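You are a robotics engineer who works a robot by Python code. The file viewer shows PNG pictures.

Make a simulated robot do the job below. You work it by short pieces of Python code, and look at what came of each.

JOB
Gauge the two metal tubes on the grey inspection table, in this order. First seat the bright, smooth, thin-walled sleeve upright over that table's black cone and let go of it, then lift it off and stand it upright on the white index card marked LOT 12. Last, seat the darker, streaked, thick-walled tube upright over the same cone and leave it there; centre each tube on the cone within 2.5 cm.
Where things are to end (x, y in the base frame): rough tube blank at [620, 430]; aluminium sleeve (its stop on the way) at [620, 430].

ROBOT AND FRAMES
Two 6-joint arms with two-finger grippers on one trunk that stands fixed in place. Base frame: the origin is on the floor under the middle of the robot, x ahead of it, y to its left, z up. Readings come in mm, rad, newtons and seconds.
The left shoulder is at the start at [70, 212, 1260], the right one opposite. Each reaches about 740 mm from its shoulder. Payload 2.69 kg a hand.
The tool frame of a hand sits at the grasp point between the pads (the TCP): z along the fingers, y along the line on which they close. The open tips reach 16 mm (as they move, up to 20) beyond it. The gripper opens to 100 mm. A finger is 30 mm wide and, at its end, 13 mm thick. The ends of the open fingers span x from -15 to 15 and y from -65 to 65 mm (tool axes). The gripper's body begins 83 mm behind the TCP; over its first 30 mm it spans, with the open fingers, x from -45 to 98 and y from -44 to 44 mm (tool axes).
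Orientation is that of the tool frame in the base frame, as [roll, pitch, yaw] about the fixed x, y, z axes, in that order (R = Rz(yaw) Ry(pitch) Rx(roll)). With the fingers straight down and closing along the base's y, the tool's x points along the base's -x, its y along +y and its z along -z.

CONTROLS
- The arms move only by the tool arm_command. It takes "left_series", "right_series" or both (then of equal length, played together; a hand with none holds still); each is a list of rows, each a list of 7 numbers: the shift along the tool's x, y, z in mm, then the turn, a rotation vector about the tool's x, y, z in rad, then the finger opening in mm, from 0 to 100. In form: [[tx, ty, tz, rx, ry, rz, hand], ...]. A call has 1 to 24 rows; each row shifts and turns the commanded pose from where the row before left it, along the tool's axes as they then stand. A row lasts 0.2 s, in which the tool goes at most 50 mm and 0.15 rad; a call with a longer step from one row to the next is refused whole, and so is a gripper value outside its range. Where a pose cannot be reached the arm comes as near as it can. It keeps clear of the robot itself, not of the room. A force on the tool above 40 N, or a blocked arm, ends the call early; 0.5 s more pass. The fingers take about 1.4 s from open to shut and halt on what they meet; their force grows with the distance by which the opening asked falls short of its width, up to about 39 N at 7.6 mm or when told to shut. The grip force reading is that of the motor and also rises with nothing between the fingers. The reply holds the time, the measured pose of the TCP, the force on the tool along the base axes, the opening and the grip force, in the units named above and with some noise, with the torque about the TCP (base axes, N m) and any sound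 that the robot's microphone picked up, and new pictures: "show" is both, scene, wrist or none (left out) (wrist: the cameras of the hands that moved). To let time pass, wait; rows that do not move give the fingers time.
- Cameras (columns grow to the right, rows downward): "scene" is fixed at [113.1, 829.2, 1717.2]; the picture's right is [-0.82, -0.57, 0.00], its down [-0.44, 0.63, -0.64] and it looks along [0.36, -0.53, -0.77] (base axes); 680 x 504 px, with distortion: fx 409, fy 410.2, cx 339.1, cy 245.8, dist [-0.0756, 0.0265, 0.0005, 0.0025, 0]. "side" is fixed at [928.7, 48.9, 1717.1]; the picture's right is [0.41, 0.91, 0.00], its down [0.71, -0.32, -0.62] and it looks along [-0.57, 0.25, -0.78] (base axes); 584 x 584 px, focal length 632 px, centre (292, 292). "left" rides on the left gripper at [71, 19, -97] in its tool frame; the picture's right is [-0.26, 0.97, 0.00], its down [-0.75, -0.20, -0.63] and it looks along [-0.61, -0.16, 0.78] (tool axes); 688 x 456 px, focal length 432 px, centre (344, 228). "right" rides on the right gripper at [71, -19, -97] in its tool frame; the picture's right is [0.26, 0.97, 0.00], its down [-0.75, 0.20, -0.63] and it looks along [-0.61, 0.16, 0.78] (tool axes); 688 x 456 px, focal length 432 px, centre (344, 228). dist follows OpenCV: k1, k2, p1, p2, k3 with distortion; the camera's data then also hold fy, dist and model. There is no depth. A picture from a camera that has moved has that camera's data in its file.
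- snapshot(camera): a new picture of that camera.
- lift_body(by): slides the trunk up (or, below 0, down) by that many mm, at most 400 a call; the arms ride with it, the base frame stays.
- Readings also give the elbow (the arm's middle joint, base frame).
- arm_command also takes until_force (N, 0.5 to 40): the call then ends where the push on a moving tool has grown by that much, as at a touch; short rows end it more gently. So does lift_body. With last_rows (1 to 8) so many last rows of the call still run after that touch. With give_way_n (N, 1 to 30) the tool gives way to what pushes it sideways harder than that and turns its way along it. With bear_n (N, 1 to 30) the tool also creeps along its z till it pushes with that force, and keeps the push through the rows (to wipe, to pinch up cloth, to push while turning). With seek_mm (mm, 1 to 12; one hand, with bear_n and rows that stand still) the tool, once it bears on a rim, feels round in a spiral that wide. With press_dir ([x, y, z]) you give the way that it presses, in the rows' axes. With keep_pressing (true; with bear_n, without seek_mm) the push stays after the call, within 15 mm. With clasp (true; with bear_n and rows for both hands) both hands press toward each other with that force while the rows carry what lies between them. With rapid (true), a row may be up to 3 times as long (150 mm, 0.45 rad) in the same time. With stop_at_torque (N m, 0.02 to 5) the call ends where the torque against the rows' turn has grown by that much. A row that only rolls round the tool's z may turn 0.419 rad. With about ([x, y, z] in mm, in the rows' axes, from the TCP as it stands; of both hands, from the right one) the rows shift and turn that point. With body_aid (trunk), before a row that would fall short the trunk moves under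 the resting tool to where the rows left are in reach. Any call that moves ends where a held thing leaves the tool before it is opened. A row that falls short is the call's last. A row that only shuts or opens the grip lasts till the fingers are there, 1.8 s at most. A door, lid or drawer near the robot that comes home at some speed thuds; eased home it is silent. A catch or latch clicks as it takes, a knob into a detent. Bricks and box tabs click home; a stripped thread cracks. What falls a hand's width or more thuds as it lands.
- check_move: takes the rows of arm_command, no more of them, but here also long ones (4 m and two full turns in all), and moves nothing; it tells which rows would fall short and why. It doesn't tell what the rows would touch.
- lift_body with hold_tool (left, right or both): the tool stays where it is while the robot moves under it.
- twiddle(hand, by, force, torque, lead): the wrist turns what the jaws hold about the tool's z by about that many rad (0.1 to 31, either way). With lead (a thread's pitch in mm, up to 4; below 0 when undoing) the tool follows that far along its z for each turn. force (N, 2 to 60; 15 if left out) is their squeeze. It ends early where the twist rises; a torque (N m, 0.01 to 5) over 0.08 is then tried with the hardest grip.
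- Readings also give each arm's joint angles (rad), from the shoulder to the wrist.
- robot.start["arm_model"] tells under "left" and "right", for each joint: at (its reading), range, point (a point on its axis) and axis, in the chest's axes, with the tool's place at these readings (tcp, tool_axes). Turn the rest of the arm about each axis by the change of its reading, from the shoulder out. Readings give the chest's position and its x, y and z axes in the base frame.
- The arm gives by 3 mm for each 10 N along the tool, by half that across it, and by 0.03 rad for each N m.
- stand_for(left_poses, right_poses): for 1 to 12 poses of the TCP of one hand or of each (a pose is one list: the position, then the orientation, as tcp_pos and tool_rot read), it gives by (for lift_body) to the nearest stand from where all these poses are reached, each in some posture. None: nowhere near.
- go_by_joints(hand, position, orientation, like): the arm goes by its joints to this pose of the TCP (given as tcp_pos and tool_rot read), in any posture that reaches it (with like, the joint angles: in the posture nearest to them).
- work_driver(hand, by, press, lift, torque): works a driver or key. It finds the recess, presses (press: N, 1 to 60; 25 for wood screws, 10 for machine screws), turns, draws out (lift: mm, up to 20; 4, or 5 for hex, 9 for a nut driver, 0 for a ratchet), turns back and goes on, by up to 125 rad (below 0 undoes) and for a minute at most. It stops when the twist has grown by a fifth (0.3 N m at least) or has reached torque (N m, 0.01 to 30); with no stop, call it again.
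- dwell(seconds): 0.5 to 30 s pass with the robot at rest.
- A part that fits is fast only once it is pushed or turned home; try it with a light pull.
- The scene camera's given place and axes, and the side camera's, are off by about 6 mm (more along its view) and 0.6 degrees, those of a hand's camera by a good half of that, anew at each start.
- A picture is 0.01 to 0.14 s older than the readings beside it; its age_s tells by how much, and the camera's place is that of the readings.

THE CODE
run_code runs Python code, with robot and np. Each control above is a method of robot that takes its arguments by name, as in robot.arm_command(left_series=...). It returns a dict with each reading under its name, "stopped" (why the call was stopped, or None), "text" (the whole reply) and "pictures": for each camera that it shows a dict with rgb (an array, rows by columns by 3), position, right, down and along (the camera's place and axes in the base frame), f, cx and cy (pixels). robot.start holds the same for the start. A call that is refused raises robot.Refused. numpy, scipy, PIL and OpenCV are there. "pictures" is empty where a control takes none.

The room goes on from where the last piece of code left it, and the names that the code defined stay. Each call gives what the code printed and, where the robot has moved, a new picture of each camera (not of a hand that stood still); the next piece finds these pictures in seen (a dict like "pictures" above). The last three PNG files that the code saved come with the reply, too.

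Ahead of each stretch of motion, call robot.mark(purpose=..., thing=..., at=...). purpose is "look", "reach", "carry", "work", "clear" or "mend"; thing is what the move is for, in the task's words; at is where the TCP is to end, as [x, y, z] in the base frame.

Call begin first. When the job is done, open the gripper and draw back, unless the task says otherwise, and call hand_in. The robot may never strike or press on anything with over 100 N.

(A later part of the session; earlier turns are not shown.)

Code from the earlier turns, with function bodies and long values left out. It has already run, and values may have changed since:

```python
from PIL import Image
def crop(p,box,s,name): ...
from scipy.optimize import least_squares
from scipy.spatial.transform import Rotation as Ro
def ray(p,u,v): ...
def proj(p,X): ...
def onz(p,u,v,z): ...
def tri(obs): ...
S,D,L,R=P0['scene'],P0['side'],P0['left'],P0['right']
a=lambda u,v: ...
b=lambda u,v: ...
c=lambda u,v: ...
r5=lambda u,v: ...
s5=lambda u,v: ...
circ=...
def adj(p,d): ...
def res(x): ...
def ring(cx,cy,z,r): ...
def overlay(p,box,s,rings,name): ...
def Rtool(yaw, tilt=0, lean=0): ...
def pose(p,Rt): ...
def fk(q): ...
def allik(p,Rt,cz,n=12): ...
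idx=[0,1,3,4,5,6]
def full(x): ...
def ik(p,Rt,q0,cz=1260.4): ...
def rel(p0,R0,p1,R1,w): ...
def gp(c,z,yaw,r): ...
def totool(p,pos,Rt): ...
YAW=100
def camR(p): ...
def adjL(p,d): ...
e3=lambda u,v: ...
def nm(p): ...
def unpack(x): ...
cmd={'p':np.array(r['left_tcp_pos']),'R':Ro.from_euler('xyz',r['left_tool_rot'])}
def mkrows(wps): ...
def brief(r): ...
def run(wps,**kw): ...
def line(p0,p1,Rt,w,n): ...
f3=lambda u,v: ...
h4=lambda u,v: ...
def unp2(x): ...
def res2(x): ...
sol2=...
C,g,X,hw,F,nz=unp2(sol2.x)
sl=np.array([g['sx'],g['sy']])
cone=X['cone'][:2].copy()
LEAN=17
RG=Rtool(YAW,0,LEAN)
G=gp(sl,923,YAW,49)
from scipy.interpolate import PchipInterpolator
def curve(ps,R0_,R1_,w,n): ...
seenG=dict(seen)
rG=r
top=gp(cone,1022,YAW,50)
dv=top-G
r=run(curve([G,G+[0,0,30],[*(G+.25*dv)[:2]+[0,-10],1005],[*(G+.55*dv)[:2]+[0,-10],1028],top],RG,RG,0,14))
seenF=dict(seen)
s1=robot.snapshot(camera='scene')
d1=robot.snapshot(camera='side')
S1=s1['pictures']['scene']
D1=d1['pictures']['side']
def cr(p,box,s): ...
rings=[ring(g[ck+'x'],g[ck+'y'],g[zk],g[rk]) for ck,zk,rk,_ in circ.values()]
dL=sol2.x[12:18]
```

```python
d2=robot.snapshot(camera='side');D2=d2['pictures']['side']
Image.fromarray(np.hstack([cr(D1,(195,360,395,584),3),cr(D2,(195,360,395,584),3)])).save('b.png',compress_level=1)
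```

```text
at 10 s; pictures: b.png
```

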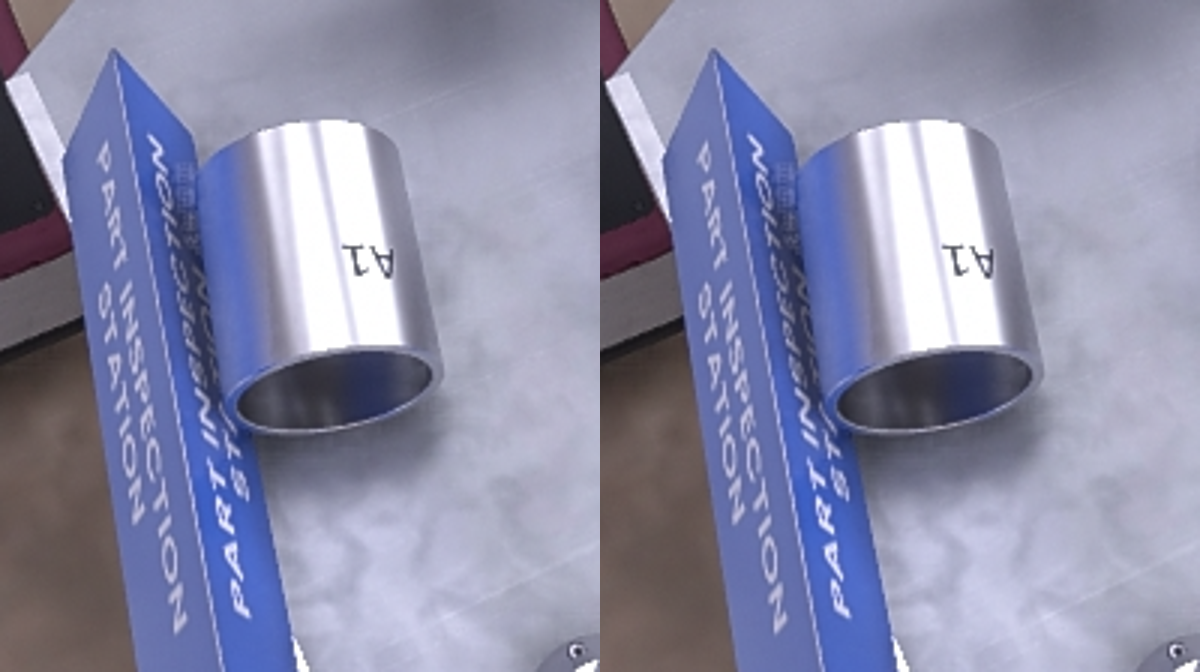

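```python
R2=robot.snapshot(camera='right')['pictures']['right'];S2=robot.snapshot(camera='scene')['pictures']['scene']
Image.fromarray(np.hstack([cr(R,(340,0,600,280),3),cr(R2,(340,0,600,280),3)])).save('a.png')
Image.fromarray(np.hstack([cr(S,(260,165,400,325),5),cr(seenF['scene'],(260,165,400,325),5)])).save('b.png')
Image.fromarray(np.hstack([cr(D,(260,240,370,380),6),cr(seenG['side'],(260,240,370,380),6)])).save('c.png')
sa=lambda u,v:(C['S'],260+u/5-.5,165+v/5-.5)
db=lambda u,v:(C['D'],195+u/4-.5,360+v/4-.5)
print('old ridge',tri([sa(546,264),db(173,53)]),tri([sa(117,70),db(540,820)]))
print('old foot',tri([sa(503,433),db(272,156)]),tri([sa(96,228),db(617,857)]),onz(*db(108,215),839))
zr=tri([sa(546,264),db(173,53)])[0][2]
print('new ridge',onz(*db(152,65),zr),onz(*sa(204,7),zr))
print('new foot',onz(*db(257,180),839),onz(*sa(170,153),839),onz(*db(83,215),839))
print('edge',onz(*db(8,105),839),onz(*db(370,895),839),onz(*db(38,97),839),tri([sa(672,380),db(8,105)]),tri([sa(675,400),db(38,97)]))
```

```text
old ridge (array([470.1, 168.3, 942.5]), [np.float64(0.7), np.float64(0.7)]) (array([756. , 174.4, 938.2]), [np.float64(0.1), np.float64(0.1)])
old foot (array([468.5, 203.2, 839. ]), [np.float64(0.6), np.float64(0.6)]) (array([755. , 209. , 838.9]), [np.float64(0.8), np.float64(0.8)]) [466.91154693 136.0665331  839.        ]
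new ridge [472.28613822 160.18197321 942.5       ] [746.45786504 105.13117308 942.5       ]
new foot [476.284828   194.20831679 839.        ] [759.97219449 132.60178766 839.        ] [462.99359703 127.26652341 839.        ]
edge [405.18095883 116.42209541 839.        ] [732.21027741 129.67791509 839.        ] [406.57684013 128.50092118 839.        ] (array([408.5, 117. , 842.7]), [np.float64(1.3), np.float64(1.3)]) (array([403.6, 127.4, 836.9]), [np.float64(2.1), np.float64(2.1)])
at 10 s; pictures: a.png, b.png, c.png
```

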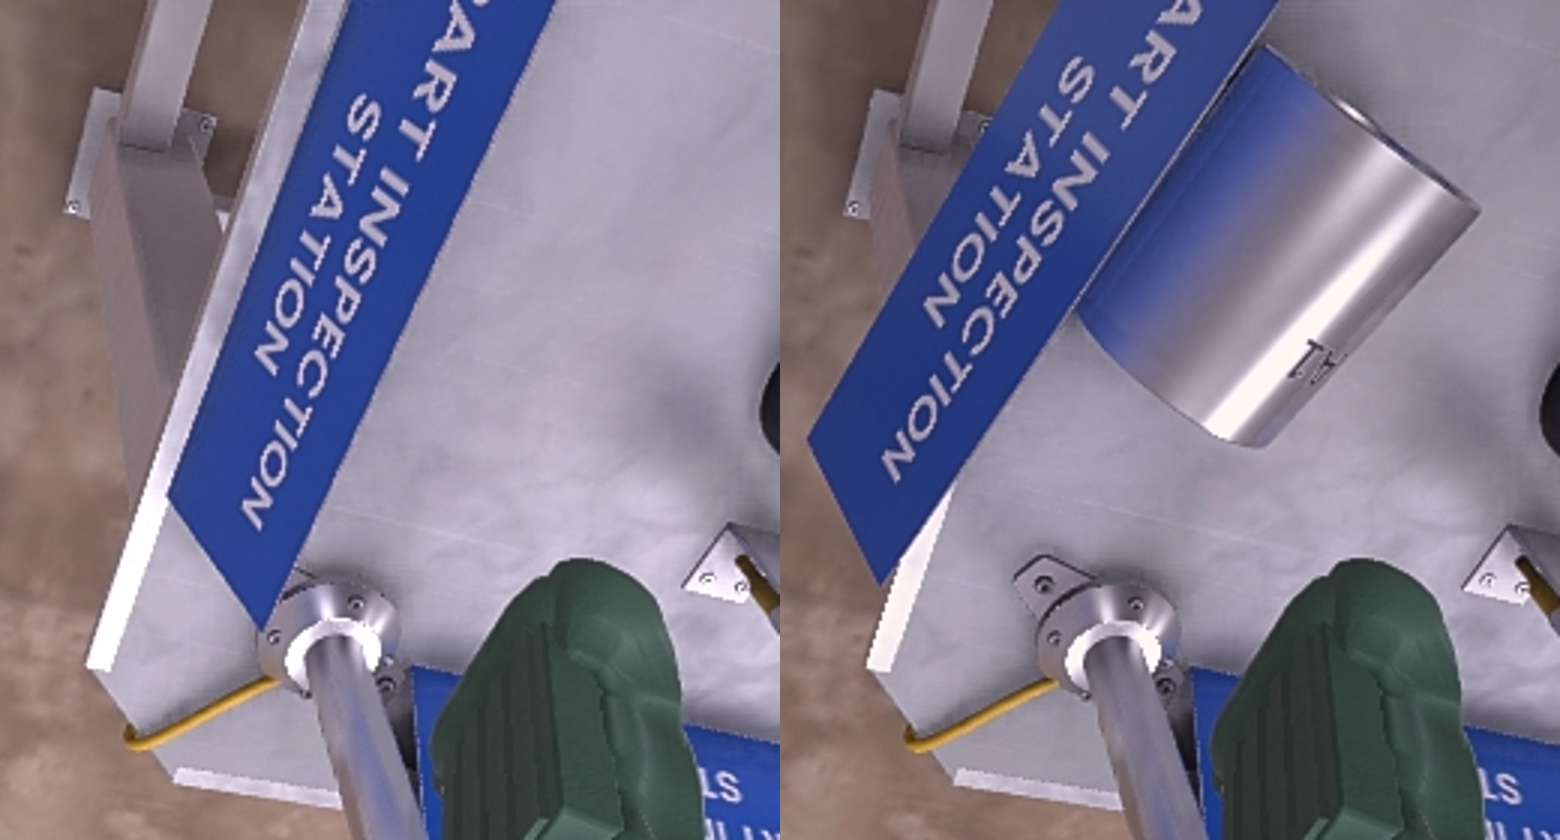

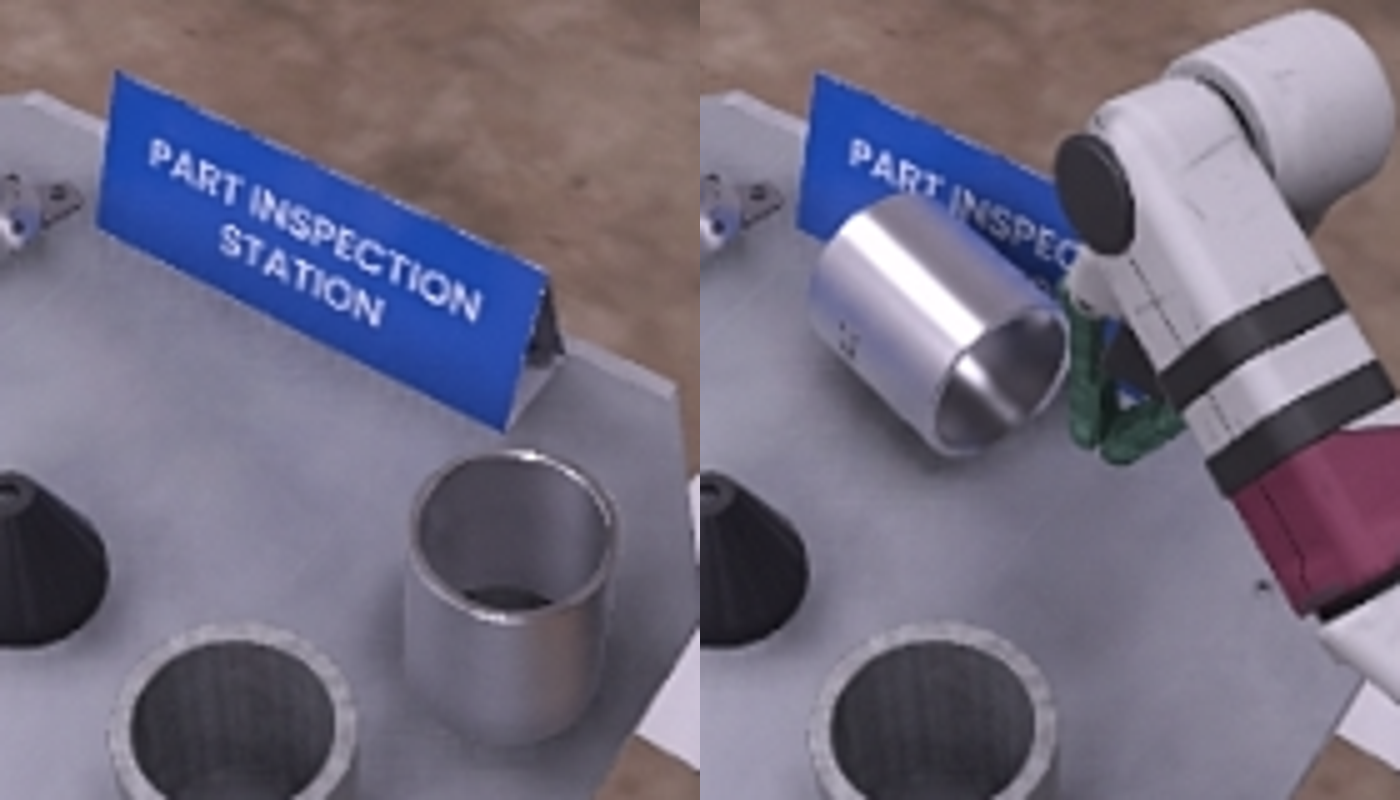

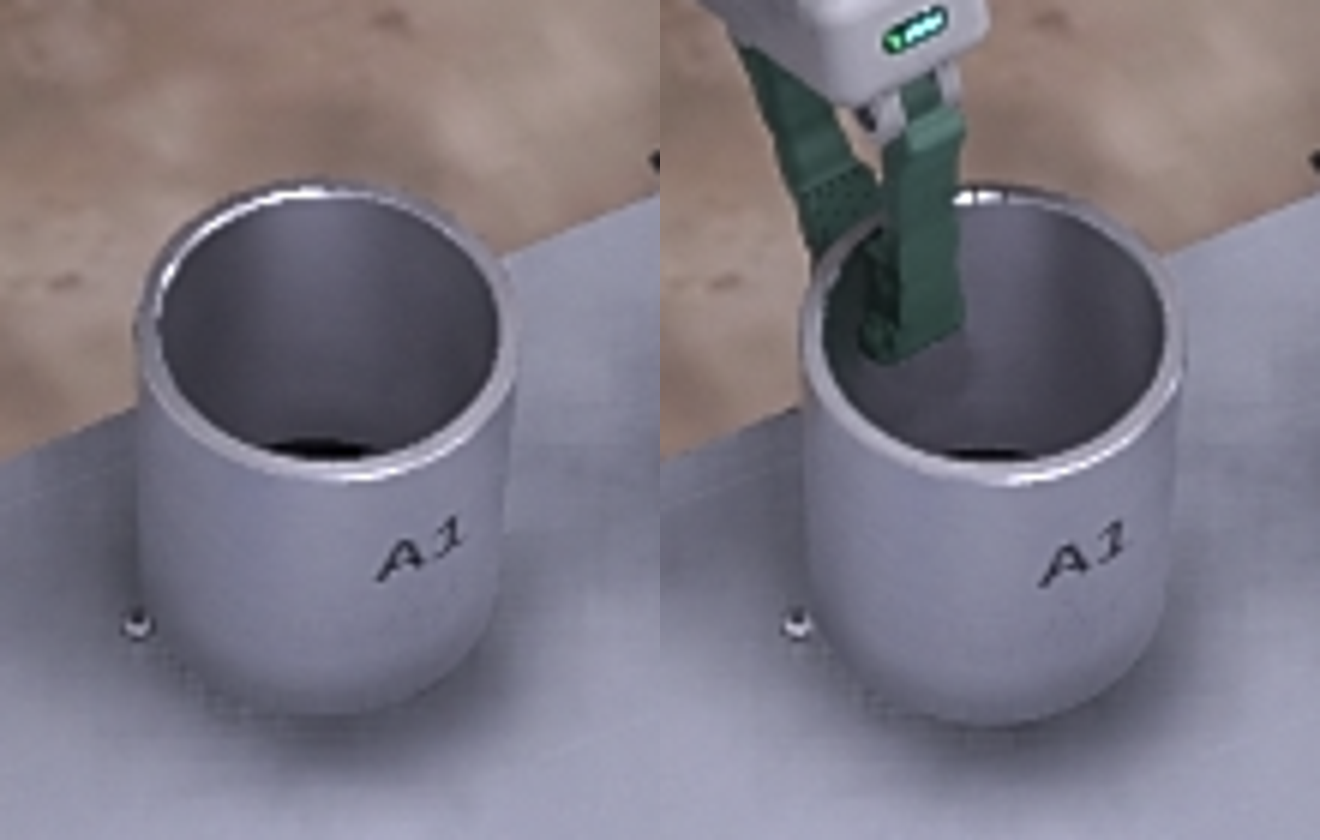

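```python
dR=sol2.x[18:24]
def adjR(p,d=dR):
    T=camR(p)@camR(R).T
    return adj(p,np.concatenate([T@d[:3],T@d[3:]]))
def withpic(c,p): q=dict(c);q['rgb']=p['rgb'];return q
Dc=withpic(C['D'],D2);Sc=withpic(C['S'],S2);Rc=adjR(R2)
def cylrings(c,u,ro=49.9,ri=44.3,h=109.5):
    u=u/np.linalg.norm(u);a_=np.cross(u,[.3,.5,.81]);a_/=np.linalg.norm(a_);b_=np.cross(u,a_);t=np.linspace(0,2*np.pi,90)[:,None]
    return [c+s*h/2*u+r_*(np.cos(t)*a_+np.sin(t)*b_) for s in(1,-1) for r_ in(ro,ri)]
def cylres(c,u,obs,ro=49.9,ri=44.3,h=109.5):
    out=[]
    for kind,p,uu,vv in obs:
        o,d=ray(p,uu,vv)
        if kind=='sil':
            n=np.cross(d,u);n/=np.linalg.norm(n);out.append(abs((c-o)@n)-ro)
        else:
            e=c+(h/2 if kind[0]=='t' else -h/2)*u;r_=ro if kind[1]=='o' else ri
            a_=np.cross(u,[.3,.5,.81]);a_/=np.linalg.norm(a_);b_=np.cross(u,a_);t=np.linspace(0,2*np.pi,361)[:,None]
            Q=e+r_*(np.cos(t)*a_+np.sin(t)*b_)-o;Q-=np.outer(Q@d,d);i=np.argmin((Q[:-1]**2).sum(1));tg=Q[i+1]-Q[i];tg/=np.linalg.norm(tg);out.append(np.cross(Q[i],tg)@d)
    return np.array(out)
dq=lambda u,v:(Dc,195+(u-800)/4-.5,360+v/4-.5)
sq=lambda u,v:(Sc,260+(u-700)/5-.5,165+v/5-.5)
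rq=lambda u,v:(Rc,340+(u-780)/3-.5,v/3-.5)
obs=[('to',*dq(1392,497)),('to',*dq(1100,545)),('to',*dq(1220,581)),('ti',*dq(1378,497)),('ti',*dq(1115,543)),('ti',*dq(1270,469)),('bo',*dq(1230,159)),('bo',*dq(1120,186)),('sil',*dq(1360,335)),
('to',*sq(975,156)),('to',*sq(905,200)),('bo',*sq(1030,416)),('sil',*sq(945,343)),('sil',*rq(1400,298)),('to',*rq(1160,395)),('to',*rq(1245,446)),('bo',*rq(1480,208)),('bo',*rq(1267,46))]
def f(x): return cylres(np.array([x[0],x[1],889]),np.array([np.cos(x[2]),np.sin(x[2]),0]),obs)
s=least_squares(f,[560,225,-.2],diff_step=1e-3,loss='soft_l1');print(s.x,np.degrees(s.x[2]),s.fun.round(1))
lc=np.array([*s.x[:2],889]);lu=np.array([np.cos(s.x[2]),np.sin(s.x[2]),0])
overlay(Dc,(195,360,395,584),4,cylrings(lc,lu),'a.png')
print('sign far ridge',tri([sq(904,7),rq(807,440)]),'far foot',onz(*rq(882,588),839))
for uv in((394,241),(400.5,287),(314.5,426),(261.5,437),(112,324),(119,291)):print(onz(C['S'],*uv,839).round())
```

```text
[ 5.62079744e+02  2.23281854e+02 -3.35290482e-01] -19.210729504853138 [ 22.3  26.2  33.7  22.7  26.8  -0.1 -16.9  -4.8  -2.1 -23.  -25.6   2.4
  -3.1  -4.5 -33.6 -30.3  30.8  -0.1]
sign far ridge (array([747.3,  67.6, 895. ]), [np.float64(30.5), np.float64(30.5)]) far foot [814.73820836 126.7734812  839.        ]
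[409. 117. 839.]
[318. 243. 839.]
[294. 648. 839.]
[370. 728. 839.]
[843. 746. 839.]
[910. 675. 839.]
at 10 s; pictures: a.png
```

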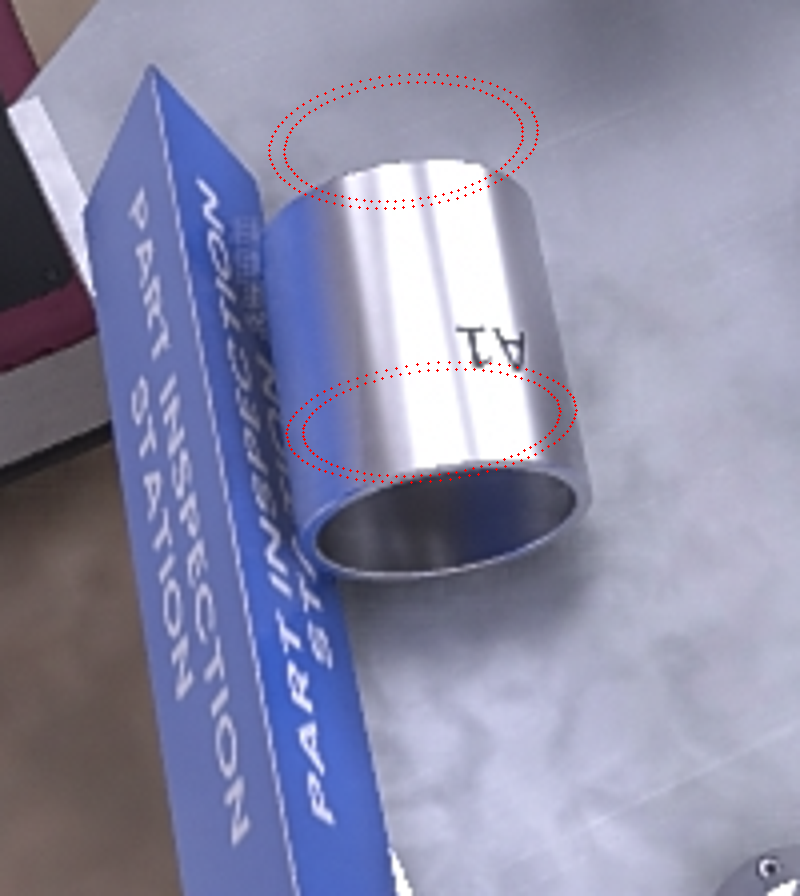

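```python
s=least_squares(f,[605,220,-.2],diff_step=1e-3,loss='soft_l1');print(s.x,np.degrees(s.x[2]),s.fun.round(1))
lc=np.array([*s.x[:2],889]);lu=np.array([np.cos(s.x[2]),np.sin(s.x[2]),0])
overlay(Dc,(195,360,395,584),4,cylrings(lc,lu),'a.png')
print('sign far ridge',tri([sq(904,7),rq(882,588)]),'far outer foot',onz(*rq(807,440),839))
print('old far ridge',tri([sa(117,70),(C['R'],340+263/3-.5,632/3-.5)]))
# sleeve pose in the first grip
LG=adjL(seenG['left'],dL);gq=lambda u,v:(LG,u/3-.5,v/3-.5)
obsG=[('ti',*gq(170,409)),('ti',*gq(5,478)),('ti',*gq(500,513)),('ti',*gq(700,646)),('ti',*gq(890,960)),('ti',*gq(740,1083)),('ti',*gq(300,958)),('ti',*gq(50,738)),('bo',*gq(1173,300)),('bo',*gq(1110,104)),('bo',*gq(1012,2)),('sil',*gq(200,238)),('sil',*gq(560,22)),('sil',*gq(1030,755))]
def fit5(obs,c0,u0,**kw):
    u0=np.array(u0,float);a_=np.cross(u0,[.3,.5,.81]);a_/=np.linalg.norm(a_);b_=np.cross(u0,a_)
    def un(x): u=u0+(x[3]-100)/100*a_+(x[4]-100)/100*b_;return c0+x[:3]-100,u/np.linalg.norm(u)
    s=least_squares(lambda x:cylres(*un(x),obs,**kw),np.full(5,100.),diff_step=1e-3,loss='soft_l1');return (*un(s.x),s.fun.round(1))
print(fit5(obsG,np.array([391,327,894.]),[0,0,1]))
```

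```text
[ 5.93629008e+02  2.09813507e+02 -2.60031458e-01] -14.898705082633981 [-0.1 -0.2  1.1  0.6  0.3 -0.7  0.  -0.9  0.5  0.7 -0.2 -0.9 -1.1 -1.4
  1.1  0.6  0.2 -0.3]
sign far ridge (array([750.2, 100.7, 937.7]), [np.float64(0.2), np.float64(0.2)]) far outer foot [743.20261639  67.14716403 839.        ]
old far ridge (array([755.6, 174.9, 938.8]), [np.float64(0.1), np.float64(0.1)])
(array([392.22906711, 327.38443209, 894.91990764]), array([-0.01792824,  0.00358128,  0.99983286]), array([ 0.3, -0.4, -0.2, -0.1,  0.1, -0.2,  0.3,  0.1, -0.2,  0.3,  0.1,
        0.1, -0.3, -0.1]))
at 10 s; pictures: a.png
```

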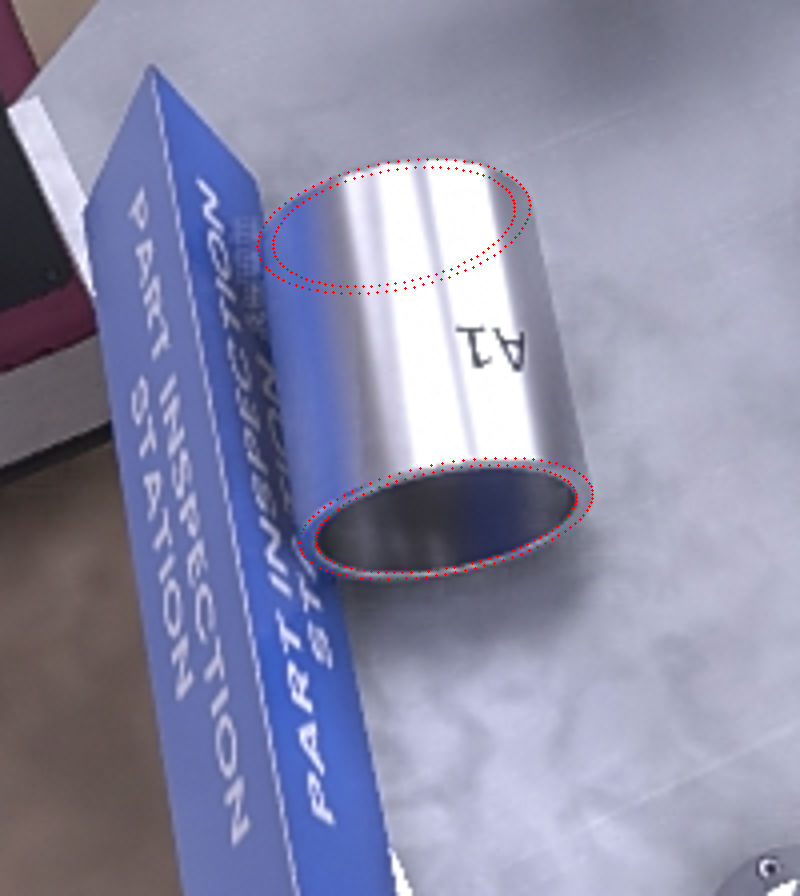

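```python
def Rh(head,pitch,cam=1):
    # fingers along heading, pitched down; closing axis near vertical. cam=+1: camera (tool x) to the left of the heading
    h,p=np.radians([head,pitch]);z=np.array([np.cos(h)*np.cos(p),np.sin(h)*np.cos(p),-np.sin(p)]);x=cam*np.array([-np.sin(h),np.cos(h),0])
    return Ro.from_matrix(np.stack([x,np.cross(z,x),z],1))
def sols(p,Rt,cz):
    out=[]
    for qq in([.3,.7,0,1.7,-2,1,0],[.3,.7,0,1.7,2,1,0],[.3,.7,0,1.7,1,-1,0],[.3,.7,0,1.7,-1,-1,0],[.3,.7,0,1.7,0,1,0]):
      for q7 in(-2,2):
        qq[6]=q7;q,e=ik(np.array(p),Rt,qq,cz)
        if e<.3 and not any(np.abs(q-o).max()<.05 for o in out):out.append(q)
    return [q[idx].round(2).tolist() for q in out]
for cz in(1260,):
  for cam in(1,-1): print('pick',cz,cam,sols([568,252,937],Rh(0,15,cam),cz))
  for cc in([430,300],[480,320]):
    for head in(60,80,100,-70,-90,-110):
        p=np.array([*(cc-32*np.array([np.cos(np.radians(head)),np.sin(np.radians(head))])),937])
        print(cz,cc,head,sols(p,Rh(head,15,-1),cz))
```

```text
pick 1260 1 [[0.12, -0.02, 1.6, -0.11, -0.41, -1.48]]
pick 1260 -1 [[0.12, -0.02, 1.6, -0.11, -0.41, 1.66]]
1260 [430, 300] 60 []
1260 [430, 300] 80 [[0.19, -0.38, 1.68, 1.48, 1.49, -0.31], [0.24, -0.33, 1.15, -1.63, -1.56, -2.97]]
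1260 [430, 300] 100 [[0.54, -0.19, 1.24, 1.65, 2.0, -0.09], [0.61, -0.22, 0.67, -1.28, -1.95, -2.67]]
1260 [430, 300] -70 [[0.21, 0.73, 0.73, -1.08, 1.61, 2.68], [0.15, 0.87, 1.22, 2.18, -1.43, -0.05]]
1260 [430, 300] -90 []
1260 [430, 300] -110 []
1260 [480, 320] 60 [[0.07, -0.25, 1.85, 1.79, 1.15, -0.52]]
1260 [480, 320] 80 [[0.38, -0.2, 1.47, 1.66, 1.6, -0.27], [0.44, -0.21, 0.92, -1.47, -1.59, -2.91]]
1260 [480, 320] 100 [[0.81, -0.05, 0.79, 1.92, 1.97, 0.14]]
1260 [480, 320] -70 [[0.49, 0.81, 0.7, 2.04, -1.64, -0.19]]
1260 [480, 320] -90 []
1260 [480, 320] -110 []
at 10 s; pictures: none, as the robot has not moved
```

```python
def hv(h): return np.array([np.cos(np.radians(h)),np.sin(np.radians(h)),0])
be=lc-54.75*lu;print('bottom end',be)
qn=np.array(r['left_joint angles'])
preP=be-75*lu+[0,0,140];RP=Rh(-12,25,1)
q1,e=ik(preP,RP,[.1,0,0,1.8,-.1,-.6,-1.5]);print(q1.round(2),e)
for t in np.linspace(0,1,11):
    q=qn*(1-t)+q1*t;P,Rm,o=fk(q);print((P+[0,0,1260]).round(),Rm[:,2].round(2),'cam',(P+Rm@[71,19,-97]+[0,0,1260]).round(),'wr',(o[5]+[0,0,1260]).round(),'el',(o[3]+[0,0,1260]).round())
for cz in(1260,1320):
  q=q1
  for n,p,Rt in(('pre',be-35*lu+[0,0,50],Rh(-12,12,1)),('grip',be+22*lu+[0,0,48],Rh(-12,12,1)),('pull',[475,295,940],Rh(5,12,1)),('out',[420,290,940],Rh(5,12,1)),
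     ('up',[470,250,1020],Rh(-5,35,1)),('sign hi',[650,70,990],Rh(-5,35,1)),('sign',[650,70,875],Rh(-5,35,1)),('sign2',[650,130,875],Rh(0,35,1)),
     ('top hi',[510,300,980],Rtool(185,15)),('top',[510,300,900],Rtool(185,0)),('top-10',[510,300,900],Rtool(185,-10)),('mid',[510,300,925],Rtool(185,40)),('erect',[510,300,905],Rtool(185,80)),('cone hi',[609,423,1000],Rtool(205,80)),('cone',[609,423,905],Rtool(205,80)),('card',[390,637,905],Rtool(235,80))):
    q,e=ik(np.array(p,float),Rt,q,cz);print(cz,n,Rt.as_matrix()[:,2].round(2),q[idx].round(2),round(e,1),(fk(q)[2][3]+[0,0,cz]).round())
```

```text
bottom end [540.71959974 223.89033214 889.        ]
[-0.02  0.09  0.    2.38  0.24 -1.23 -1.67] 7.628646087636854e-14
[ 430.  346. 1019.] [ 0.29  0.05 -0.96] cam [ 397.  268. 1107.] wr [ 371.  335. 1215.] el [ 180.  445. 1126.]
[ 445.  246. 1040.] [ 0.43 -0.36 -0.83] cam [ 381.  214. 1138.] wr [ 357.  320. 1209.] el [ 176.  431. 1102.]
[ 444.  168. 1097.] [ 0.49 -0.69 -0.52] cam [ 361.  183. 1185.] wr [ 343.  310. 1205.] el [ 171.  415. 1079.]
[ 437.  132. 1176.] [ 0.52 -0.85 -0.12] cam [ 344.  181. 1237.] wr [ 331.  306. 1200.] el [ 164.  397. 1058.]
[ 434.  143. 1250.] [ 0.56 -0.79  0.27] cam [ 335.  207. 1280.] wr [ 320.  304. 1194.] el [ 156.  378. 1039.]
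[ 442.  191. 1296.] [ 0.64 -0.56  0.54] cam [ 337.  252. 1303.] wr [ 312.  305. 1186.] el [ 147.  357. 1022.]
[ 460.  253. 1298.] [ 0.76 -0.26  0.6 ] cam [ 349.  303. 1297.] wr [ 305.  305. 1175.] el [ 137.  335. 1007.]
[ 482.  302. 1255.] [ 0.89 -0.01  0.46] cam [ 368.  345. 1264.] wr [ 300.  304. 1161.] el [126. 312. 994.]
[ 496.  320. 1182.] [0.98 0.09 0.18] cam [ 387.  366. 1210.] wr [ 295.  300. 1145.] el [114. 287. 985.]
[ 493.  297. 1099.] [ 0.99  0.02 -0.15] cam [ 401.  361. 1147.] wr [ 291.  293. 1130.] el [103. 263. 978.]
[ 468.  242. 1029.] [ 0.89 -0.19 -0.42] cam [ 405.  328. 1087.] wr [ 287.  281. 1115.] el [ 92. 237. 973.]
1260 pre [ 0.96 -0.2  -0.21] [-0.09  0.02  1.92  0.48 -0.52 -2.02] 0.0 [ 71. 217. 971.]
1260 grip [ 0.96 -0.2  -0.21] [ 0.09  0.01  1.71  0.41 -0.47 -1.97] 0.0 [124. 213. 976.]
1260 pull [ 0.97  0.09 -0.21] [-0.19 -0.02  1.89 -0.09 -0.35 -1.49] 0.0 [ 43. 206. 973.]
1260 out [ 0.97  0.09 -0.21] [-0.37 -0.09  2.08  0.1  -0.37 -1.74] 0.0 [ -7. 183. 983.]
1260 up [ 0.82 -0.07 -0.57] [ 0.1   0.01  2.35  0.06 -1.48 -1.6 ] 0.0 [126. 214. 977.]
1260 sign hi [ 0.82 -0.07 -0.57] [ 0.66 -0.3   1.23 -0.42 -0.93 -1.31] 0.0 [ 249.  105. 1054.]
1260 sign [ 0.82 -0.07 -0.57] [ 0.65 -0.24  0.69 -0.69 -0.43 -0.9 ] 0.0 [ 253.  122. 1049.]
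1260 sign2 [ 0.82  0.   -0.57] [ 0.59 -0.17  0.82 -0.58 -0.5  -0.98] 0.0 [ 247.  146. 1036.]
1260 top hi [ 0.26  0.02 -0.97] [ 0.54  0.3   1.76  0.3  -2.01 -2.85] 2.2 [ 252.  280. 1041.]
1260 top [-0.  0. -1.] [ 0.63  0.26  1.29  0.28 -1.9  -2.93] 0.0 [ 273.  263. 1054.]
1260 top-10 [-0.17 -0.02 -0.98] [ 0.78  0.27  0.99  0.31 -1.93 -2.97] 0.0 [ 305.  256. 1086.]
1260 mid [ 0.64  0.06 -0.77] [ 0.2   0.15  1.88  0.04 -1.38 -2.96] 0.0 [157. 251. 987.]
1260 erect [ 0.98  0.09 -0.17] [-0.07  0.06  1.53 -0.45 -0.09 -2.62] 5.3 [ 76. 228. 972.]
1260 cone hi [ 0.89  0.42 -0.17] [ 0.32  0.34  1.24 -0.84 -0.45 -1.92] 0.0 [ 191.  302. 1012.]
1260 cone [ 0.89  0.42 -0.17] [ 0.37  0.41  0.73 -1.99 -0.31 -0.66] 0.0 [ 205.  317. 1025.]
1260 card [ 0.56  0.81 -0.17] [-0.09  0.66  1.   -1.28 -0.61 -0.89] 0.0 [  71.  388. 1031.]
1320 pre [ 0.96 -0.2  -0.21] [-0.08  0.04  1.71  0.74 -0.35 -2.28] 0.0 [  73.  225. 1032.]
1320 grip [ 0.96 -0.2  -0.21] [ 0.1   0.03  1.49  0.69 -0.29 -2.25] 0.0 [ 128.  220. 1037.]
1320 pull [ 0.97  0.09 -0.21] [-0.17  0.    1.58 -0.29 -0.07 -1.27] 3.8 [  47.  214. 1032.]
1320 out [ 0.97  0.09 -0.21] [-0.34 -0.04  1.65 -0.52  0.04 -1.08] 0.0 [-1.00e+00  1.98e+02  1.04e+03]
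1320 up [ 0.82 -0.07 -0.57] [-0.02 -0.04  2.19  0.06 -1.22 -1.68] 0.0 [  92.  202. 1032.]
1320 sign hi [ 0.82 -0.07 -0.57] [ 0.63 -0.28  1.01 -0.49 -0.7  -1.19] 0.0 [ 244.  112. 1106.]
1320 sign [ 0.82 -0.07 -0.57] [ 0.86 -0.04  0.03 -2.41 -0.13  1.  ] 8.7 [ 308.  165. 1149.]
1320 sign2 [ 0.82  0.   -0.57] [ 0.8   0.03  0.09 -2.27 -0.13  0.9 ] 0.0 [ 302.  187. 1138.]
1320 top hi [ 0.26  0.02 -0.97] [ 1.13  0.51  0.03 -2.7   1.31 -0.27] 86.4 [ 353.  295. 1258.]
1320 top [-0.  0. -1.] [ 1.01  0.45  0.03 -2.74  1.22 -0.23] 28.3 [ 342.  287. 1219.]
1320 top-10 [-0.17 -0.02 -0.98] [ 1.03  0.44  0.03 -2.77  1.33 -0.21] 4.1 [ 344.  285. 1223.]
1320 mid [ 0.64  0.06 -0.77] [ 0.16  0.48  1.59 -2.76  1.04  0.16] 0.0 [ 144.  344. 1073.]
1320 erect [ 0.98  0.09 -0.17] [-0.02  0.31  1.24 -2.86 -0.16  0.05] 3.4 [  92.  301. 1046.]
1320 cone hi [ 0.89  0.42 -0.17] [ 0.33  0.38  0.92 -1.54 -0.3  -1.14] 0.0 [ 194.  312. 1077.]
1320 cone [ 0.89  0.42 -0.17] [ 0.62  0.41  0.08 -2.65 -0.58  0.05] 3.5 [ 270.  305. 1126.]
1320 card [ 0.56  0.81 -0.17] [ 0.05  0.61  0.58 -1.76 -0.59 -0.39] 0.0 [ 113.  377. 1087.]
at 10 s; pictures: none, as the robot has not moved
```

```python
preP=be-70*lu+[0,0,150];RP=Rh(-12,25,1)
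q1,e=ik(preP,RP,[.1,0,0,1.8,.1,-.9,-1.6]);print(q1.round(2),e)
robot.mark(purpose='mend',thing='bright thin-walled sleeve',at=(be+22*lu+[0,0,48]).tolist())
try:
    r=robot.go_by_joints(hand='left',position=preP.tolist(),orientation=RP.as_euler('xyz').tolist(),like=q1.tolist());print(r['text'])
    cmd['p']=np.array(r['left_tcp_pos']);cmd['R']=Ro.from_euler('xyz',r['left_tool_rot'])
except robot.Refused as ex: print('refused',ex)
```

```text
[ 0.02  0.09  0.    2.39  0.24 -1.27 -1.64] 1.2909865049577636e-13
time: 13.7
left_tcp_pos: [472.9, 240.8, 1039.9]
left_tool_rot: [2.007, 0.003, 1.361]
left_ft_force: [0.0, -0.7, 0.3]
left_ft_torque: [0.02, -0.04, -0.03]
left_gripper_width: 0.0
left_finger_force: 36.7
left_joint angles: [0.021, 0.768, 0.0, 2.185, -2.557, 0.915, 1.868]
left_elbow: [102.4, 413.6, 1053.5]
right_tcp_pos: [527.2, 3.8, 1284.1]
right_tool_rot: [-3.141, -0.001, 3.141]
right_ft_force: [0.1, 0.3, -1.0]
right_ft_torque: [0.02, 0.02, 0.0]
right_gripper_width: 100.1
right_finger_force: 0.1
right_joint angles: [2.039, 0.133, 0.0, 0.026, -2.735, 1.979, -2.813]
right_elbow: [325.9, -111.4, 1419.9]
trunk travel left (down, up): [-819.0, 121.0]
chest position: [-0.0, 0.5, 1261.7]
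chest axes: [[1.0, 0.0, -0.0001], [0.0, 1.0, -0.0002], [0.0001, 0.0002, 1.0]]
at 14 s; pictures: scene, left, side
```

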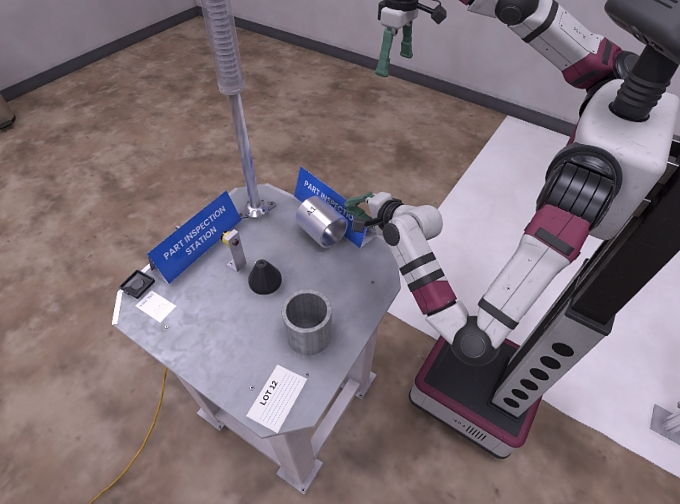

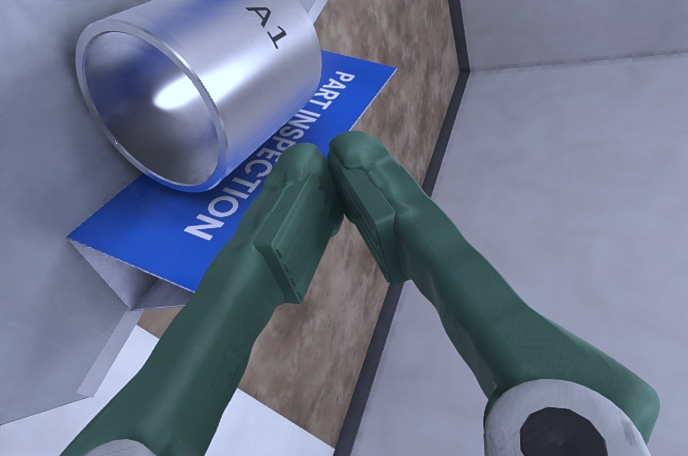

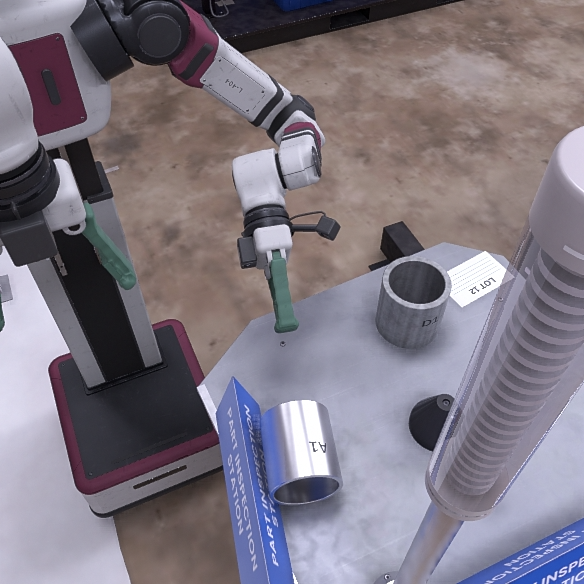

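```python
L4=adjL(seen['left'],dL)
overlay(L4,(50,0,410,320),3,cylrings(lc,lu),'a.png')
q=np.array(r['left_joint angles']);cz=1261
seq=(('pre',be-35*lu+[0,0,50],Rh(-12,12,1)),('grip',be+22*lu+[0,0,48],Rh(-12,12,1)),('pull',[470,305,940],Rh(-10,12,1)),('out',[420,312,940],Rh(-10,15,1)),
     ('up',[470,250,1020],Rh(-15,35,1)),('sign hi',[650,70,990],Rh(-20,35,1)),('sign',[650,70,875],Rh(-20,35,1)),('sign2',[650,130,875],Rh(-10,35,1)),
     ('top hi',[500,300,980],Rtool(170,15)),('top',[500,300,900],Rtool(170,0)),('top-10',[500,300,900],Rtool(170,-10)),('top-15',[500,300,900],Rtool(170,-15)),('mid',[500,300,925],Rtool(170,40)),('erect',[500,300,905],Rtool(170,78)),('cone hi',[609,423,1000],Rtool(185,78)),('cone',[609,423,905],Rtool(200,78)),('card',[390,637,905],Rtool(190,78)))
for cz in (1261,1200):
  q=np.array(r['left_joint angles'])
  for n,p,Rt in seq:
    q,e=ik(np.array(p,float),Rt,q,cz);print(cz,n,Rt.as_matrix()[:,2].round(2),q[idx].round(2),round(e,1),(fk(q)[2][3]+[0,0,cz]).round())
print(robot.check_move(left_series=mkrows([(p,Rt,28) for n,p,Rt in seq]))['text'])
```

```text
1261 pre [ 0.96 -0.2  -0.21] [-0.08  0.25  1.54 -1.76  0.26  0.4 ] 0.0 [ 74. 284. 981.]
1261 grip [ 0.96 -0.2  -0.21] [ 0.1   0.21  1.34 -1.73  0.24  0.33] 0.0 [129. 270. 984.]
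1261 pull [ 0.96 -0.17 -0.21] [-0.2   0.39  1.58 -1.3   0.23  0.08] 0.0 [ 36. 322. 996.]
1261 out [ 0.95 -0.17 -0.26] [-0.36  0.46  1.72 -1.36  0.22  0.2 ] 0.0 [ -11.  338. 1013.]
1261 up [ 0.79 -0.21 -0.57] [ 0.08  0.8   2.1  -2.39  1.05  1.75] 0.0 [ 118.  418. 1064.]
1261 sign hi [ 0.77 -0.28 -0.57] [ 0.66  0.1   1.26 -2.82  0.94  1.36] 0.0 [ 275.  216. 1051.]
1261 sign [ 0.77 -0.28 -0.57] [ 0.65  0.05  0.73 -2.6   0.44  1.04] 0.0 [ 271.  204. 1047.]
1261 sign2 [ 0.81 -0.14 -0.57] [ 0.58  0.12  0.9  -2.83  0.51  1.38] 0.0 [ 258.  229. 1037.]
1261 top hi [ 0.25 -0.04 -0.97] [ 0.53  0.68  1.54 -2.42  1.78 -0.03] 0.0 [ 237.  378. 1088.]
1261 top [ 0.  0. -1.] [ 0.61  0.52  1.15 -2.65  1.78 -0.21] 0.0 [ 264.  336. 1079.]
1261 top-10 [-0.17  0.03 -0.98] [ 0.75  0.49  0.9  -2.75  1.86 -0.27] 0.0 [ 295.  317. 1102.]
1261 top-15 [-0.25  0.04 -0.97] [ 0.83  0.47  0.73 -2.81  1.86 -0.31] 0.0 [ 312.  307. 1119.]
1261 mid [ 0.63 -0.11 -0.77] [ 0.16  0.67  1.68 -2.41  1.12 -0.06] 0.0 [ 144.  389. 1044.]
1261 erect [ 0.96 -0.17 -0.21] [-0.09  0.28  1.37 -1.05  0.26 -1.86] 0.0 [ 71. 293. 984.]
1261 cone hi [ 0.97  0.09 -0.21] [ 0.27  0.65  1.11 -1.69  0.15 -0.82] 0.0 [ 173.  381. 1049.]
1261 cone [ 0.92  0.33 -0.21] [ 0.35  0.46  0.78 -2.13 -0.19 -0.49] 0.0 [ 198.  333. 1030.]
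1261 card [ 0.96  0.17 -0.21] [-0.22  1.02  0.92 -2.86 -0.49  0.81] 27.4 [  46.  457. 1110.]
1200 pre [ 0.96 -0.2  -0.21] [-0.04  0.48  1.86 -2.45  0.43  1.36] 0.0 [ 85. 344. 944.]
1200 grip [ 0.96 -0.2  -0.21] [ 0.13  0.39  1.65 -2.42  0.43  1.24] 0.0 [137. 318. 940.]
1200 pull [ 0.96 -0.17 -0.21] [-0.19  0.74  1.84 -2.2   0.23  1.35] 0.0 [ 44. 405. 987.]
1200 out [ 0.95 -0.17 -0.26] [-0.35  0.97  2.11 -2.8   0.3   2.17] 0.0 [  12.  448. 1043.]
1200 up [ 0.79 -0.21 -0.57] [ 0.21  0.98  2.19 -2.29  1.17  1.94] 0.0 [ 148.  447. 1051.]
1200 sign hi [ 0.77 -0.28 -0.57] [ 0.74  0.13  1.39 -2.82  1.14  1.44] 0.0 [ 294.  222. 1008.]
1200 sign [ 0.77 -0.28 -0.57] [ 0.62  0.07  1.08 -2.78  0.74  1.26] 0.0 [267. 212. 982.]
1200 sign2 [ 0.81 -0.14 -0.57] [ 0.57  0.16  1.18 -2.86  0.77  1.46] 2.9 [257. 238. 976.]
1200 top hi [ 0.25 -0.04 -0.97] [ 0.64  0.76  1.58 -2.33  1.92  0.04] 0.0 [ 257.  389. 1059.]
1200 top [ 0.  0. -1.] [ 0.67  0.59  1.27 -2.58  1.96 -0.15] 0.0 [ 274.  348. 1038.]
1200 top-10 [-0.17  0.03 -0.98] [ 0.8   0.55  1.01 -2.68  2.01 -0.24] 7.5 [ 302.  329. 1059.]
1200 top-15 [-0.25  0.04 -0.97] [ 0.9   0.52  0.81 -2.76  2.01 -0.3 ] 10.5 [ 321.  315. 1078.]
1200 mid [ 0.63 -0.11 -0.77] [ 0.24  0.8   1.81 -2.34  1.26  0.08] 0.0 [ 161.  414. 1013.]
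1200 erect [ 0.96 -0.17 -0.21] [-0.1   0.48  1.59 -1.66  0.23 -1.02] 0.0 [ 66. 346. 945.]
1200 cone hi [ 0.97  0.09 -0.21] [ 0.29  0.86  1.37 -2.35  0.35  0.05] 0.0 [ 171.  424. 1030.]
1200 cone [ 0.92  0.33 -0.21] [ 0.3   0.68  1.21 -2.86  0.27  0.42] 24.3 [181. 386. 996.]
1200 card [ 0.96  0.17 -0.21] [-0.3   1.2   1.06 -2.86 -0.46  0.98] 7.4 [  37.  480. 1096.]
left hand would fall short: row 16, 17 (row 16: the arm can't take that pose from this posture; short by 49.0 mm and 0.14 rad; another posture of the arm reaches the last pose; with body_aid the robot looks for a place from which the rows are in reach)
at 14 s; pictures: scene, side, a.png
```

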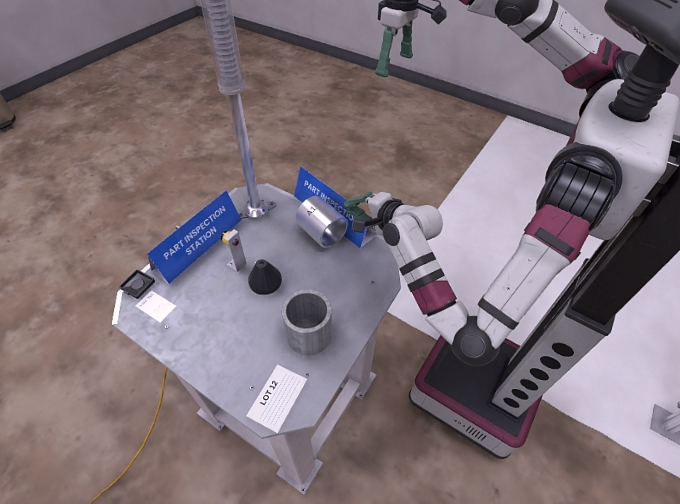

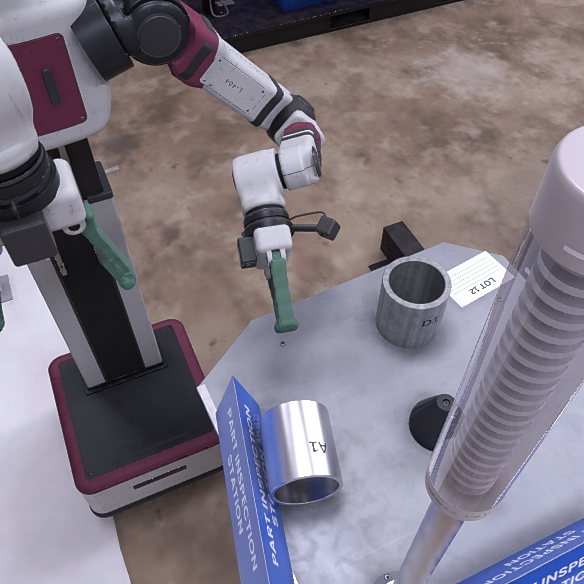

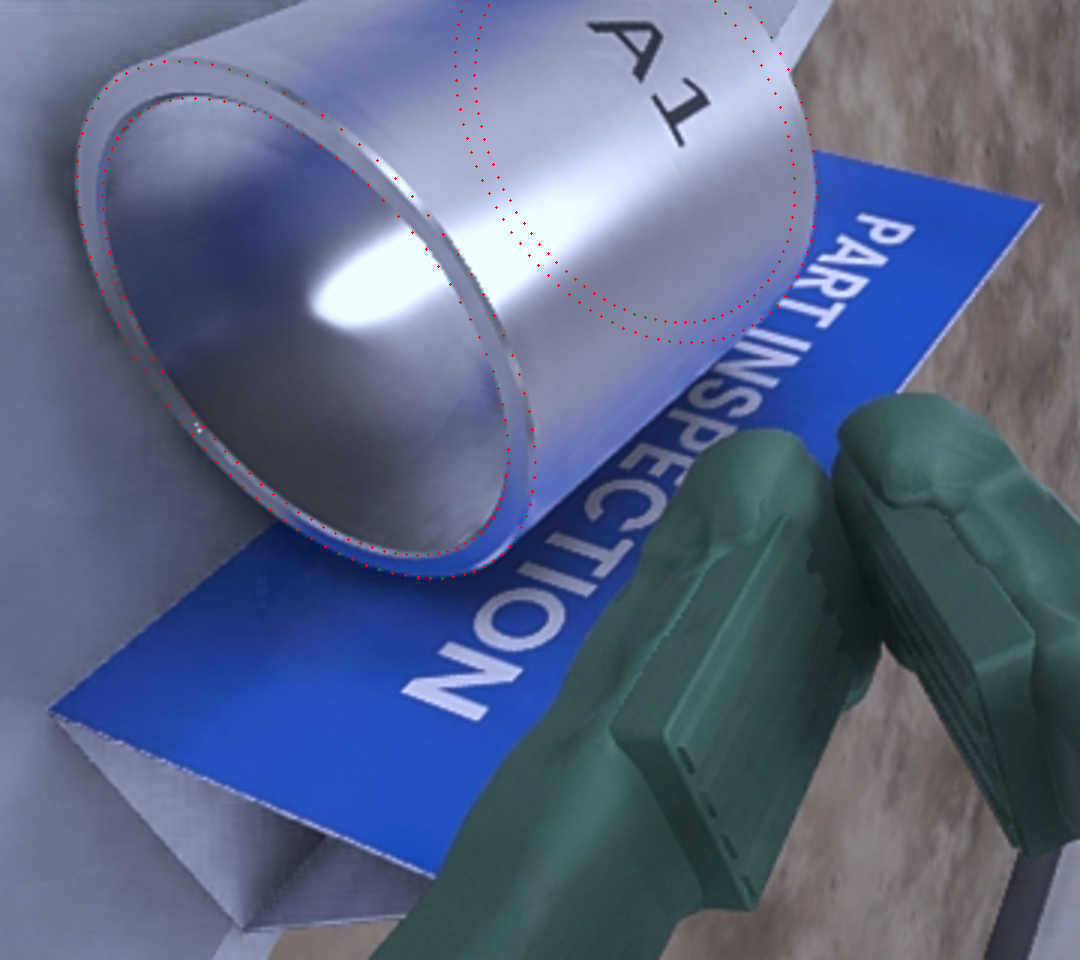

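```python
ln=np.array([-lu[1],lu[0],0])
RQ=Rh(-13,12,1)
G2=be+20*lu+2*ln+[0,0,48]
robot.mark(purpose='mend',thing='bright thin-walled sleeve',at=G2.tolist())
wps=curve([cmd['p'],G2-80*lu+[0,0,25],G2-52*lu],cmd['R'],RQ,30,10)
print(robot.check_move(left_series=mkrows(wps))['text'])
r=run(wps)
err=np.array(r['left_tcp_pos'])-cmd['p'];print('err',err)
if not r['stopped'] and np.linalg.norm(err)<3:
    r=run(line(cmd['p'],G2,RQ,30,6));print('err',np.array(r['left_tcp_pos'])-cmd['p'])
```

```text
every row is in reach
time: 16.4
left_tcp_pos: [510.4, 235.5, 935.8]
left_tool_rot: [1.78, -0.003, 1.347]
left_ft_force: [-0.3, -0.1, 0.2]
left_ft_torque: [-0.03, 0.02, -0.01]
left_gripper_width: 30.0
left_finger_force: 0.1
left_joint angles: [-0.065, 0.248, 0.0, 1.506, -1.667, 0.269, 0.3]
left_elbow: [78.2, 282.4, 981.4]
left joints allow a turn about the tool's z of: [3.316, -2.618]
chest position: [0.1, 0.6, 1261.7]
err [ 0.09039885  1.4493536  -1.2       ]
time: 18.0
left_tcp_pos: [560.8, 223.4, 936.9]
left_tool_rot: [1.78, -0.003, 1.347]
left_ft_force: [0.2, -0.6, 0.7]
left_ft_torque: [0.01, -0.01, 0.0]
left_gripper_width: 30.0
left_finger_force: 0.1
left_joint angles: [0.101, 0.215, 0.0, 1.333, -1.667, 0.251, 0.267]
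left_elbow: [127.3, 273.1, 981.9]
left joints allow a turn about the tool's z of: [3.316, -2.793]
chest position: [0.1, 0.6, 1261.7]
err [ 0.23854055  2.71912312 -0.1       ]
at 18 s; pictures: scene, left, side
```

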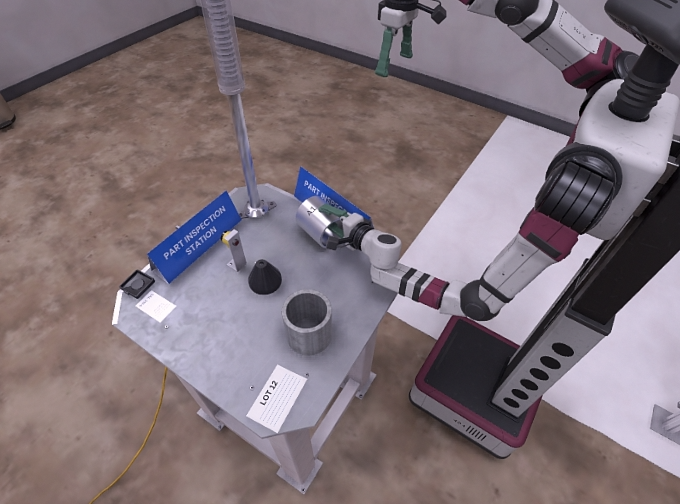

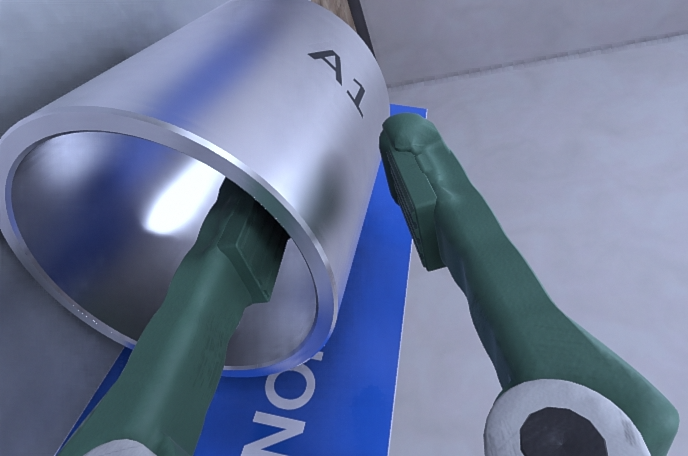

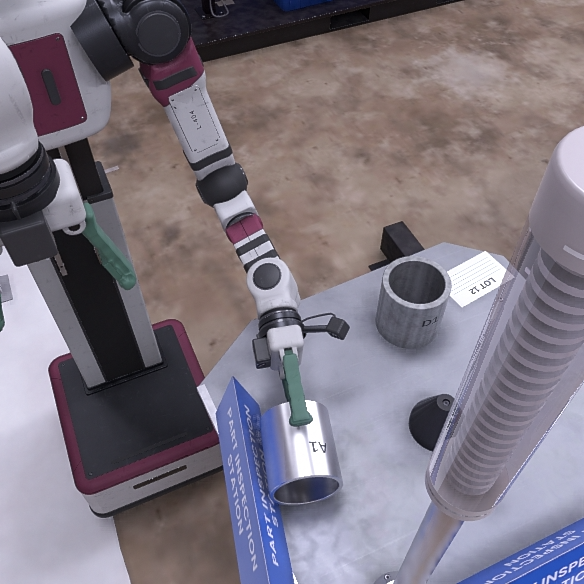

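```python
r=run([(G2-2*ln,RQ,22),(G2-2*ln,RQ,0)],show='wrist');LA=r['pictures']['left'];rA=r
p1=cmd['p']-12*lu+22*ln+[0,0,5]
robot.mark(purpose='mend',thing='bright thin-walled sleeve',at=[468,301,937])
r=run(line(cmd['p'],p1,RQ,0,6)+[(p1,RQ,0)]*2)
```

```text
time: 19.3
left_tcp_pos: [560.8, 220.1, 938.3]
left_tool_rot: [1.775, 0.002, 1.348]
left_ft_force: [2.4, -1.0, 2.4]
left_ft_torque: [-0.18, -0.07, 0.07]
left_gripper_width: 7.4
left_finger_force: 39.1
left_joint angles: [0.101, 0.209, 0.0, 1.337, -1.665, 0.25, 0.267]
left_elbow: [128.1, 270.7, 985.4]
left joints allow a turn about the tool's z of: [3.316, -2.793]
chest position: [0.7, 0.7, 1260.9]
time: 21.0
left_tcp_pos: [554.1, 244.9, 941.8]
left_tool_rot: [1.778, -0.002, 1.347]
left_ft_force: [0.1, 1.6, -3.1]
left_mean force: [0.17, -0.17, -2.71]
left_ft_torque: [-0.02, -0.08, -0.01]
left_gripper_width: 6.9
left_finger_force: 38.5
left_joint angles: [0.077, 0.278, 0.0, 1.358, -1.602, 0.267, 0.264]
left_elbow: [118.1, 289.4, 989.2]
left joints allow a turn about the tool's z of: [3.316, -2.793]
chest position: [-0.4, 0.8, 1260.7]
at 21 s; pictures: scene, left, side
```

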